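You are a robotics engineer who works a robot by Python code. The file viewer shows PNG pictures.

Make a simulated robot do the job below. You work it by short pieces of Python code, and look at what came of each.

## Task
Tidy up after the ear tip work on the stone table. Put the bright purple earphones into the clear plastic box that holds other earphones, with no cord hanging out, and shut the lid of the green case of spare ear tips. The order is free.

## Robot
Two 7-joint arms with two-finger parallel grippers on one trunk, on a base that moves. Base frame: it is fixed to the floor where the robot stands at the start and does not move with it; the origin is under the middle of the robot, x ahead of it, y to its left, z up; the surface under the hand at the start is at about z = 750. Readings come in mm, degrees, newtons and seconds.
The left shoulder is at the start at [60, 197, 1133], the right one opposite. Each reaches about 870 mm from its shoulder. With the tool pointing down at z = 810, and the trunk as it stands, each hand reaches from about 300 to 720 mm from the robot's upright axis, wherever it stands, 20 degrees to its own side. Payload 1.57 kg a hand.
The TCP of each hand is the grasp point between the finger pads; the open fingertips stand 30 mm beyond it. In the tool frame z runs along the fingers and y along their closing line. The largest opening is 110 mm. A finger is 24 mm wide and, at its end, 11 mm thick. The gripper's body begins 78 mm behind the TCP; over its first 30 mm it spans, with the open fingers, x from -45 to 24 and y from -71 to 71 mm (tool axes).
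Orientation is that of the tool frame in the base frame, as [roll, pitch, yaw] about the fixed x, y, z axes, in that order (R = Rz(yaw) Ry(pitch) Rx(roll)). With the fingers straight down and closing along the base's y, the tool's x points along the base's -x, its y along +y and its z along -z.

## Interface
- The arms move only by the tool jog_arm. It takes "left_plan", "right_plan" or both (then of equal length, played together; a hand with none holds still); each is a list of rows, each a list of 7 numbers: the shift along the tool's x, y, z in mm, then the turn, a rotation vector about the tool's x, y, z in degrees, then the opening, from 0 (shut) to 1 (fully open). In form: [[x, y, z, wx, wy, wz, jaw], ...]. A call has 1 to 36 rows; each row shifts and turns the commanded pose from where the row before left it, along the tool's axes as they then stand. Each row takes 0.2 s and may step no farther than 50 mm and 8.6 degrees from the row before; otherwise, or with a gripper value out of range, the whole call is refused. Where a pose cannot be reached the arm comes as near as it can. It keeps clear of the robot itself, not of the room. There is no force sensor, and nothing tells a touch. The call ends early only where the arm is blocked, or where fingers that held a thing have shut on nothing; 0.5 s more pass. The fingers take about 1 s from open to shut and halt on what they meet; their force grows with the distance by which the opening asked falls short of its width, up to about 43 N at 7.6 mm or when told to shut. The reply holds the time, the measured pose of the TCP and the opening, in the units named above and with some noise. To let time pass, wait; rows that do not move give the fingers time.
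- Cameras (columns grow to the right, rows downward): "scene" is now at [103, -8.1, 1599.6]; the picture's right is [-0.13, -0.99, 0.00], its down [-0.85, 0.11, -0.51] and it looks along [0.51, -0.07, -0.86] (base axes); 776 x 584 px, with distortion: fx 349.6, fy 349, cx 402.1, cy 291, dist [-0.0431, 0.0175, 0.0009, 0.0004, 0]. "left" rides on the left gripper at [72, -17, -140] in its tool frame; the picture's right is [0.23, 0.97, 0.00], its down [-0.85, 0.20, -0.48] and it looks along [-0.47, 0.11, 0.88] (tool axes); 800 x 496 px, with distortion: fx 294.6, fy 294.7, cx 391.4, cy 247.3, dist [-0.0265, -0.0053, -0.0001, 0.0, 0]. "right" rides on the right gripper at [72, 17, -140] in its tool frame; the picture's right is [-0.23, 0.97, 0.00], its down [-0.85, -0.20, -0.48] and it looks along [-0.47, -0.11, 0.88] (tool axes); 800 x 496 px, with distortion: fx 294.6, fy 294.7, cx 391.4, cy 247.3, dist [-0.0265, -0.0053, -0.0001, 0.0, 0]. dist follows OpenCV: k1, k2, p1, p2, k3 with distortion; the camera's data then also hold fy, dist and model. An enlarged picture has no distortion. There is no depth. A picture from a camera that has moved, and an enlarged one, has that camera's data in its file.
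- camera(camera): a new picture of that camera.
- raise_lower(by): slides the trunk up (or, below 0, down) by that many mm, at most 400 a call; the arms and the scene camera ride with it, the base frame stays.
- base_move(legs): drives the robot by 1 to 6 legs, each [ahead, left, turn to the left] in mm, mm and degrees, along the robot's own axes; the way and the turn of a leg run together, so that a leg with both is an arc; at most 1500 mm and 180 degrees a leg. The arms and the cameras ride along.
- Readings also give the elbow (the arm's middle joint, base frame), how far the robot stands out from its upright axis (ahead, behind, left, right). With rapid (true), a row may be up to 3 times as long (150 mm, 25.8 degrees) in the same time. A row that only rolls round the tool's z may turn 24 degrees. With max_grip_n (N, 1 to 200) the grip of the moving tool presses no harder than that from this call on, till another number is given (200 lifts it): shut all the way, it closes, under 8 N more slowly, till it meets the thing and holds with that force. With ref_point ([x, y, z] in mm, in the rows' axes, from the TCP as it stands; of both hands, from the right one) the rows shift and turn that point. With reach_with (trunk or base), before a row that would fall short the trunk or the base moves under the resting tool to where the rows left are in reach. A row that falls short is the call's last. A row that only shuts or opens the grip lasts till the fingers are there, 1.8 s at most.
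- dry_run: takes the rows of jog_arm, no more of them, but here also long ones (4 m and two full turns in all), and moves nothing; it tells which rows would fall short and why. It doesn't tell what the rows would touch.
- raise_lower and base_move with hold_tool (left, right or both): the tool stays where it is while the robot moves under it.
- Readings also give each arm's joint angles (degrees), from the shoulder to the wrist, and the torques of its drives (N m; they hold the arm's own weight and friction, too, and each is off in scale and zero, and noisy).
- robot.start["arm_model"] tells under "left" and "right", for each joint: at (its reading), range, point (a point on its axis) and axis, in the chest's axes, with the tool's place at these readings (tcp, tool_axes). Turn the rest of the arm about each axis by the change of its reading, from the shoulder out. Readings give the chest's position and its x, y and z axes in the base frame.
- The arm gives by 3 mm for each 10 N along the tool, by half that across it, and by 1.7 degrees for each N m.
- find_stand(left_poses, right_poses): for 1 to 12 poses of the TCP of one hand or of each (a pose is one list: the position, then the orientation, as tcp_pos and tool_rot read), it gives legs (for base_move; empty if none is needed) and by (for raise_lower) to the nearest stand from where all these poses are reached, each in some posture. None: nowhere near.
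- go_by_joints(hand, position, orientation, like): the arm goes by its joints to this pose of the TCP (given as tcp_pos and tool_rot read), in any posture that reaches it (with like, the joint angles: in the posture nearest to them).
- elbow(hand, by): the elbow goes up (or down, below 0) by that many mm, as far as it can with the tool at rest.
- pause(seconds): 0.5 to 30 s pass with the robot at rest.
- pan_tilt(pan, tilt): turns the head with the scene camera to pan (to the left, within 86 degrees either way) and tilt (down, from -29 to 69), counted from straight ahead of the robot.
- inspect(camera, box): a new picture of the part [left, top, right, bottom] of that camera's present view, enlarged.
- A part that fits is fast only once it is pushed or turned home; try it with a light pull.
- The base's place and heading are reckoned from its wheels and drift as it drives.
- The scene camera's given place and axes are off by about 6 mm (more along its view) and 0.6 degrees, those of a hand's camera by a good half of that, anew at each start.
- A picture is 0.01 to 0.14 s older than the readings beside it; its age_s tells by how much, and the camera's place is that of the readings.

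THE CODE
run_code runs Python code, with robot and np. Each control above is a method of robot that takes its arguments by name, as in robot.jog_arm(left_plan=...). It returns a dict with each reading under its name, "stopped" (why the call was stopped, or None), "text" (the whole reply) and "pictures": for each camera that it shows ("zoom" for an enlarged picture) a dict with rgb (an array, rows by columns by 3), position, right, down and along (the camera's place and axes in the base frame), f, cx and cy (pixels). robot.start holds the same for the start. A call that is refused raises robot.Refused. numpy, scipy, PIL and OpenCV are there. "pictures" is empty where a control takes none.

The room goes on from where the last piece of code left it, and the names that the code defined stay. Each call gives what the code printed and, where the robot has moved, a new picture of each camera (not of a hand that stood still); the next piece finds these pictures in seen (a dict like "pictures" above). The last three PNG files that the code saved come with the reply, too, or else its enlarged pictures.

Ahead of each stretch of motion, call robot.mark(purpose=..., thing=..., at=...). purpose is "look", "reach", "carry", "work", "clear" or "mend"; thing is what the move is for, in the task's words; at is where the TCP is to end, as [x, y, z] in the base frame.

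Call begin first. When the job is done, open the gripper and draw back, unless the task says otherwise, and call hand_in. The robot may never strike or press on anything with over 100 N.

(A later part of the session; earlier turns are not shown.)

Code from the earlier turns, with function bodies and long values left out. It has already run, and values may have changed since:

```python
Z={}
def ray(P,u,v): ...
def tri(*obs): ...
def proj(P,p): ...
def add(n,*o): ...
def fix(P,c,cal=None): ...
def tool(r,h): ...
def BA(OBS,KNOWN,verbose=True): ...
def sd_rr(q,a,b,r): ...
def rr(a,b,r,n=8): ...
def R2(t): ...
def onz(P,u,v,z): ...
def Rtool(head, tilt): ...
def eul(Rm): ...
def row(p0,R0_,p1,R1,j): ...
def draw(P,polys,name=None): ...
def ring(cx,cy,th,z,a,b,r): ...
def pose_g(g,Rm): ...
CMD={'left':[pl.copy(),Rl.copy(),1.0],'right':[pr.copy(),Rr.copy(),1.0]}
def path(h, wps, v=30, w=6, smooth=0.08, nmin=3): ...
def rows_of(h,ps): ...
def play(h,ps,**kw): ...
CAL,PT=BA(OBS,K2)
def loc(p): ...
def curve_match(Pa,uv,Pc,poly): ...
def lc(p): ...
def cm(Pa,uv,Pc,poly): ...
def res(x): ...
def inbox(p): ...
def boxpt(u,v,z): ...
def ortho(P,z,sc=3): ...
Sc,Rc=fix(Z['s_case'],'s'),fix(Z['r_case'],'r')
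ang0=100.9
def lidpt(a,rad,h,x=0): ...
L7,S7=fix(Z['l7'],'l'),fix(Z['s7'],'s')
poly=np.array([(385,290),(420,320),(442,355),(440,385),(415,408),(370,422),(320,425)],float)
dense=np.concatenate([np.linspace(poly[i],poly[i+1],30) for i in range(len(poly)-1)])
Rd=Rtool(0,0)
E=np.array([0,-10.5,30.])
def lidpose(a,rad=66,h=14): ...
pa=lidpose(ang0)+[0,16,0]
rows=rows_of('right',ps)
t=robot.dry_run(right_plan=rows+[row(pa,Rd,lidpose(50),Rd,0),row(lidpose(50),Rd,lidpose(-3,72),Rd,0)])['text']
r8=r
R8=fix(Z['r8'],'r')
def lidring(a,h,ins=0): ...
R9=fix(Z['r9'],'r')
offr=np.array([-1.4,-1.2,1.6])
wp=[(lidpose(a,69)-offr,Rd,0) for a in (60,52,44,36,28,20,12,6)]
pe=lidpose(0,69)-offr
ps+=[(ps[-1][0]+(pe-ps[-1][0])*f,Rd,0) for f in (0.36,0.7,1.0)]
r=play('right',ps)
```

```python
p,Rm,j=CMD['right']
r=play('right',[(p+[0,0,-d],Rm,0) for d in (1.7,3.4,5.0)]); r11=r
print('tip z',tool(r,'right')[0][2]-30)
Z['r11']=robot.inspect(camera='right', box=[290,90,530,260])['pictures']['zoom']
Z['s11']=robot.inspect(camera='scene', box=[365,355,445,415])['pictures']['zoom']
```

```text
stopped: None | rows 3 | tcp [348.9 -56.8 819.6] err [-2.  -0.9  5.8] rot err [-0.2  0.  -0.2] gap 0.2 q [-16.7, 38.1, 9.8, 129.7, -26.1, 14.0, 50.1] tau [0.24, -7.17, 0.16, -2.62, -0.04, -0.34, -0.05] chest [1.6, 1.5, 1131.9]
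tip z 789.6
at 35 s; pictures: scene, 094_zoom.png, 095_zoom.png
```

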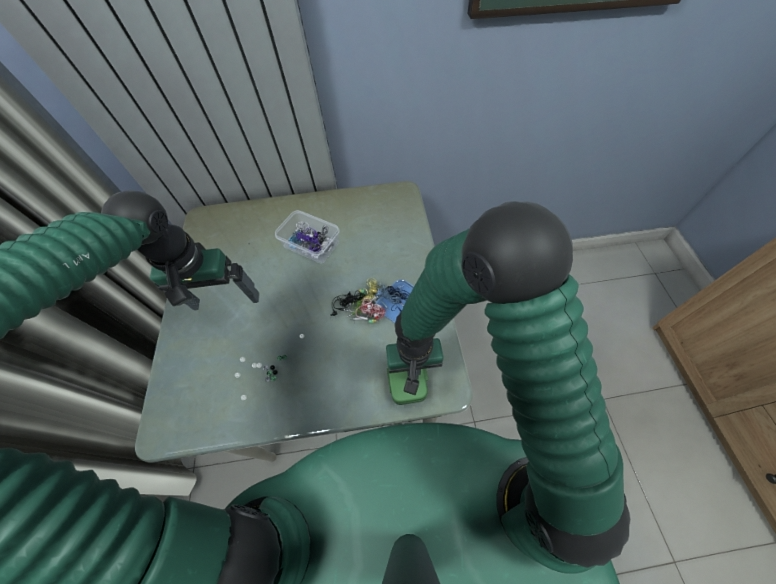

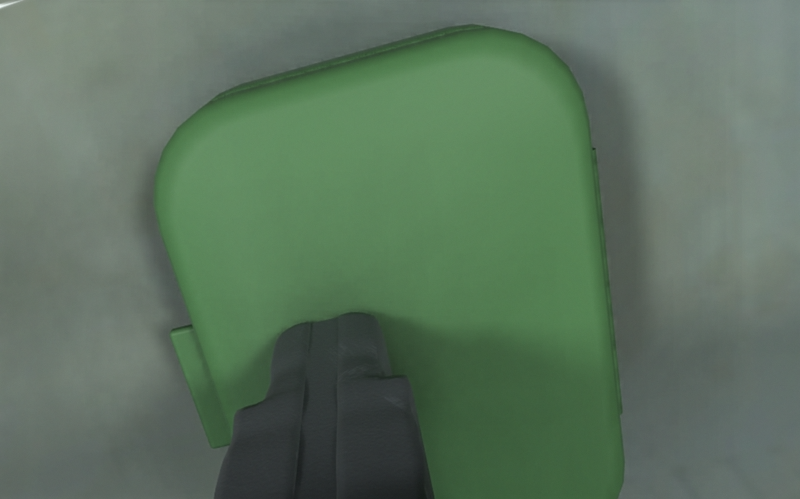

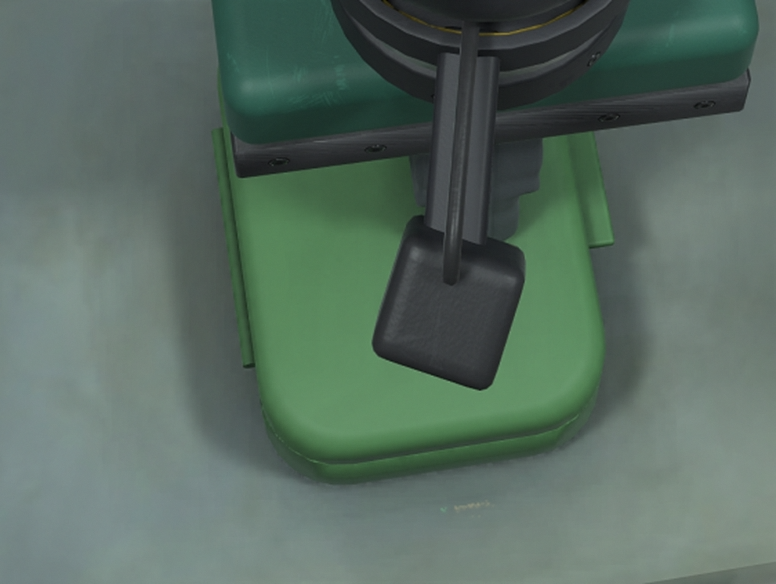

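```python
p,Rm,j=CMD['right']
pe=np.array([385.,-245,965])
ps=path('right',[(p+[0,0,50],Rm,0),(pe,Rm,1.0)],v=28)
t=robot.dry_run(right_plan=rows_of('right',ps))['text']; print(t)
assert 'every row' in t
robot.mark(purpose='clear',thing='lid of the green case of spare ear tips',at=list(map(float,pe)))
r=play('right',ps); r12=r
Pn=fix(robot.camera(camera='right')['pictures']['right'],'r'); u,v=proj(Pn,[348,-50,775]); print(u,v)
Z['r12']=robot.inspect(camera='right', box=[int(u-105),max(0,int(v-70)),int(u+105),int(v+65)])['pictures']['zoom']
Z['s12']=robot.inspect(camera='scene', box=[365,350,450,413])['pictures']['zoom']
Z['s12b']=robot.inspect(camera='scene', box=[262,202,352,270])['pictures']['zoom']
```

```text
every row is in reach
stopped: None | rows 12 | tcp [ 382.7 -245.9  964.1] err [-2.3 -0.9 -0.9] rot err [ 0.1 -0.1 -0.1] gap 110.1 q [29.4, 13.7, 22.3, 128.5, -7.9, 38.9, -1.5] tau [-0.17, -8.65, 0.63, -5.08, 0.02, -0.04, 0.03] chest [2.8, 0.4, 1131.7]
576.8157983895487 80.77130182235939
at 38 s; pictures: scene, right, 100_zoom.png, 101_zoom.png, 102_zoom.png
```

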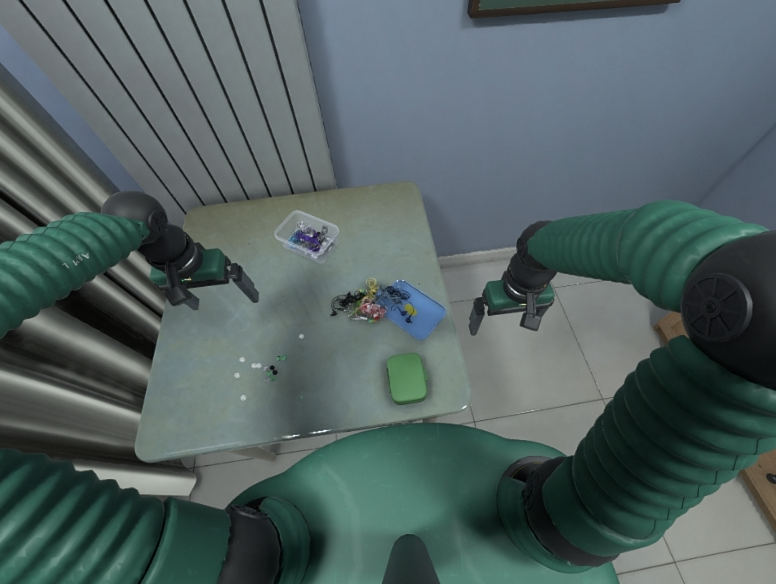

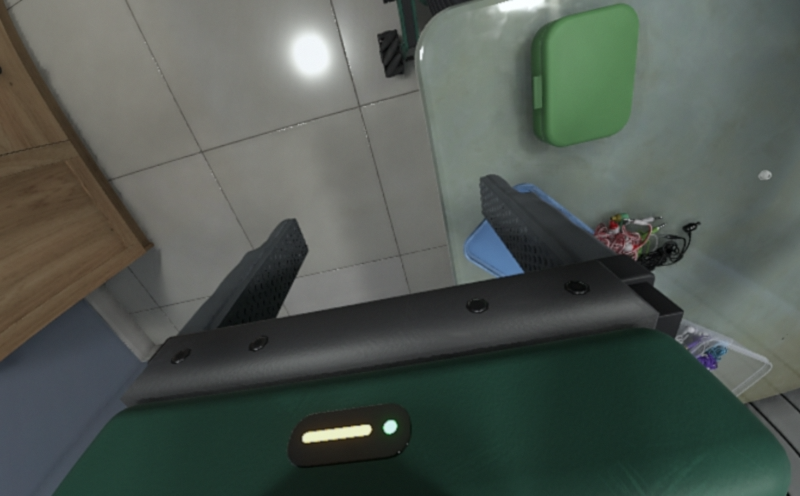

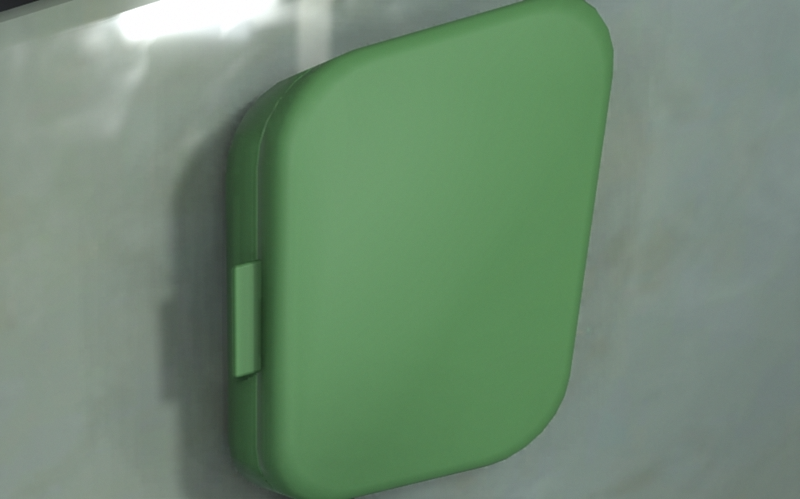

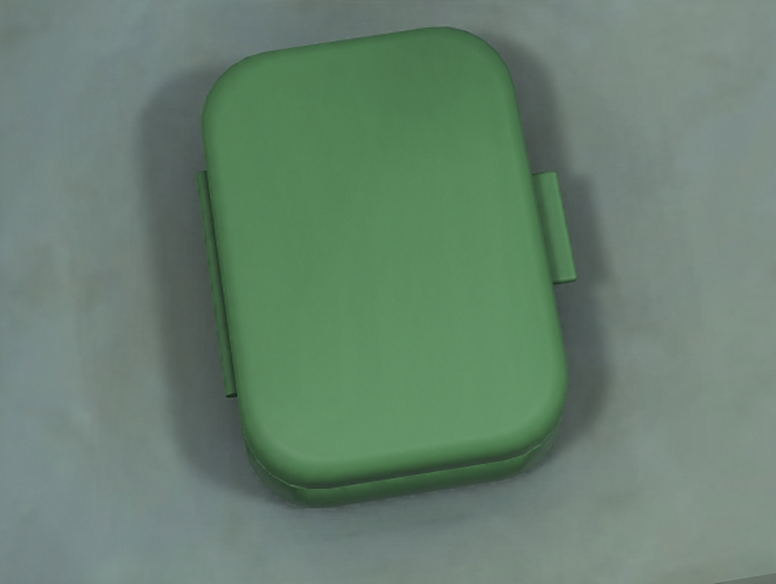

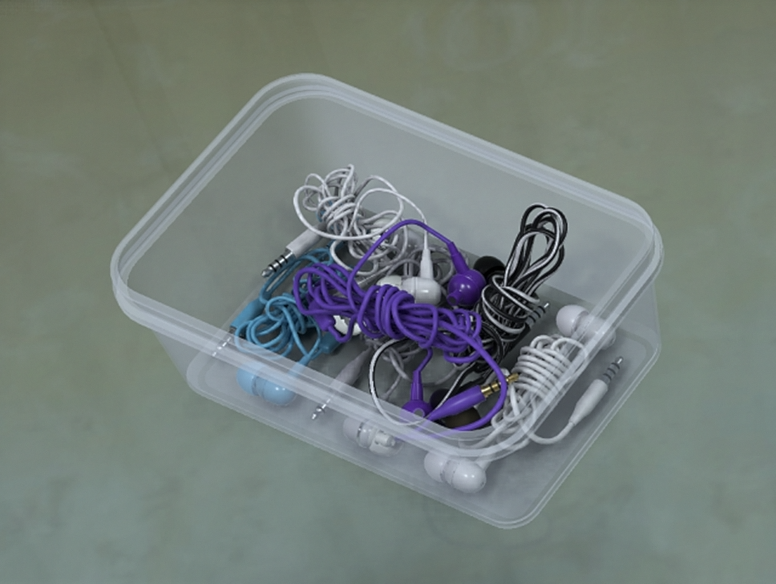

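Request:
hand_in()

```text
Handed in.
```

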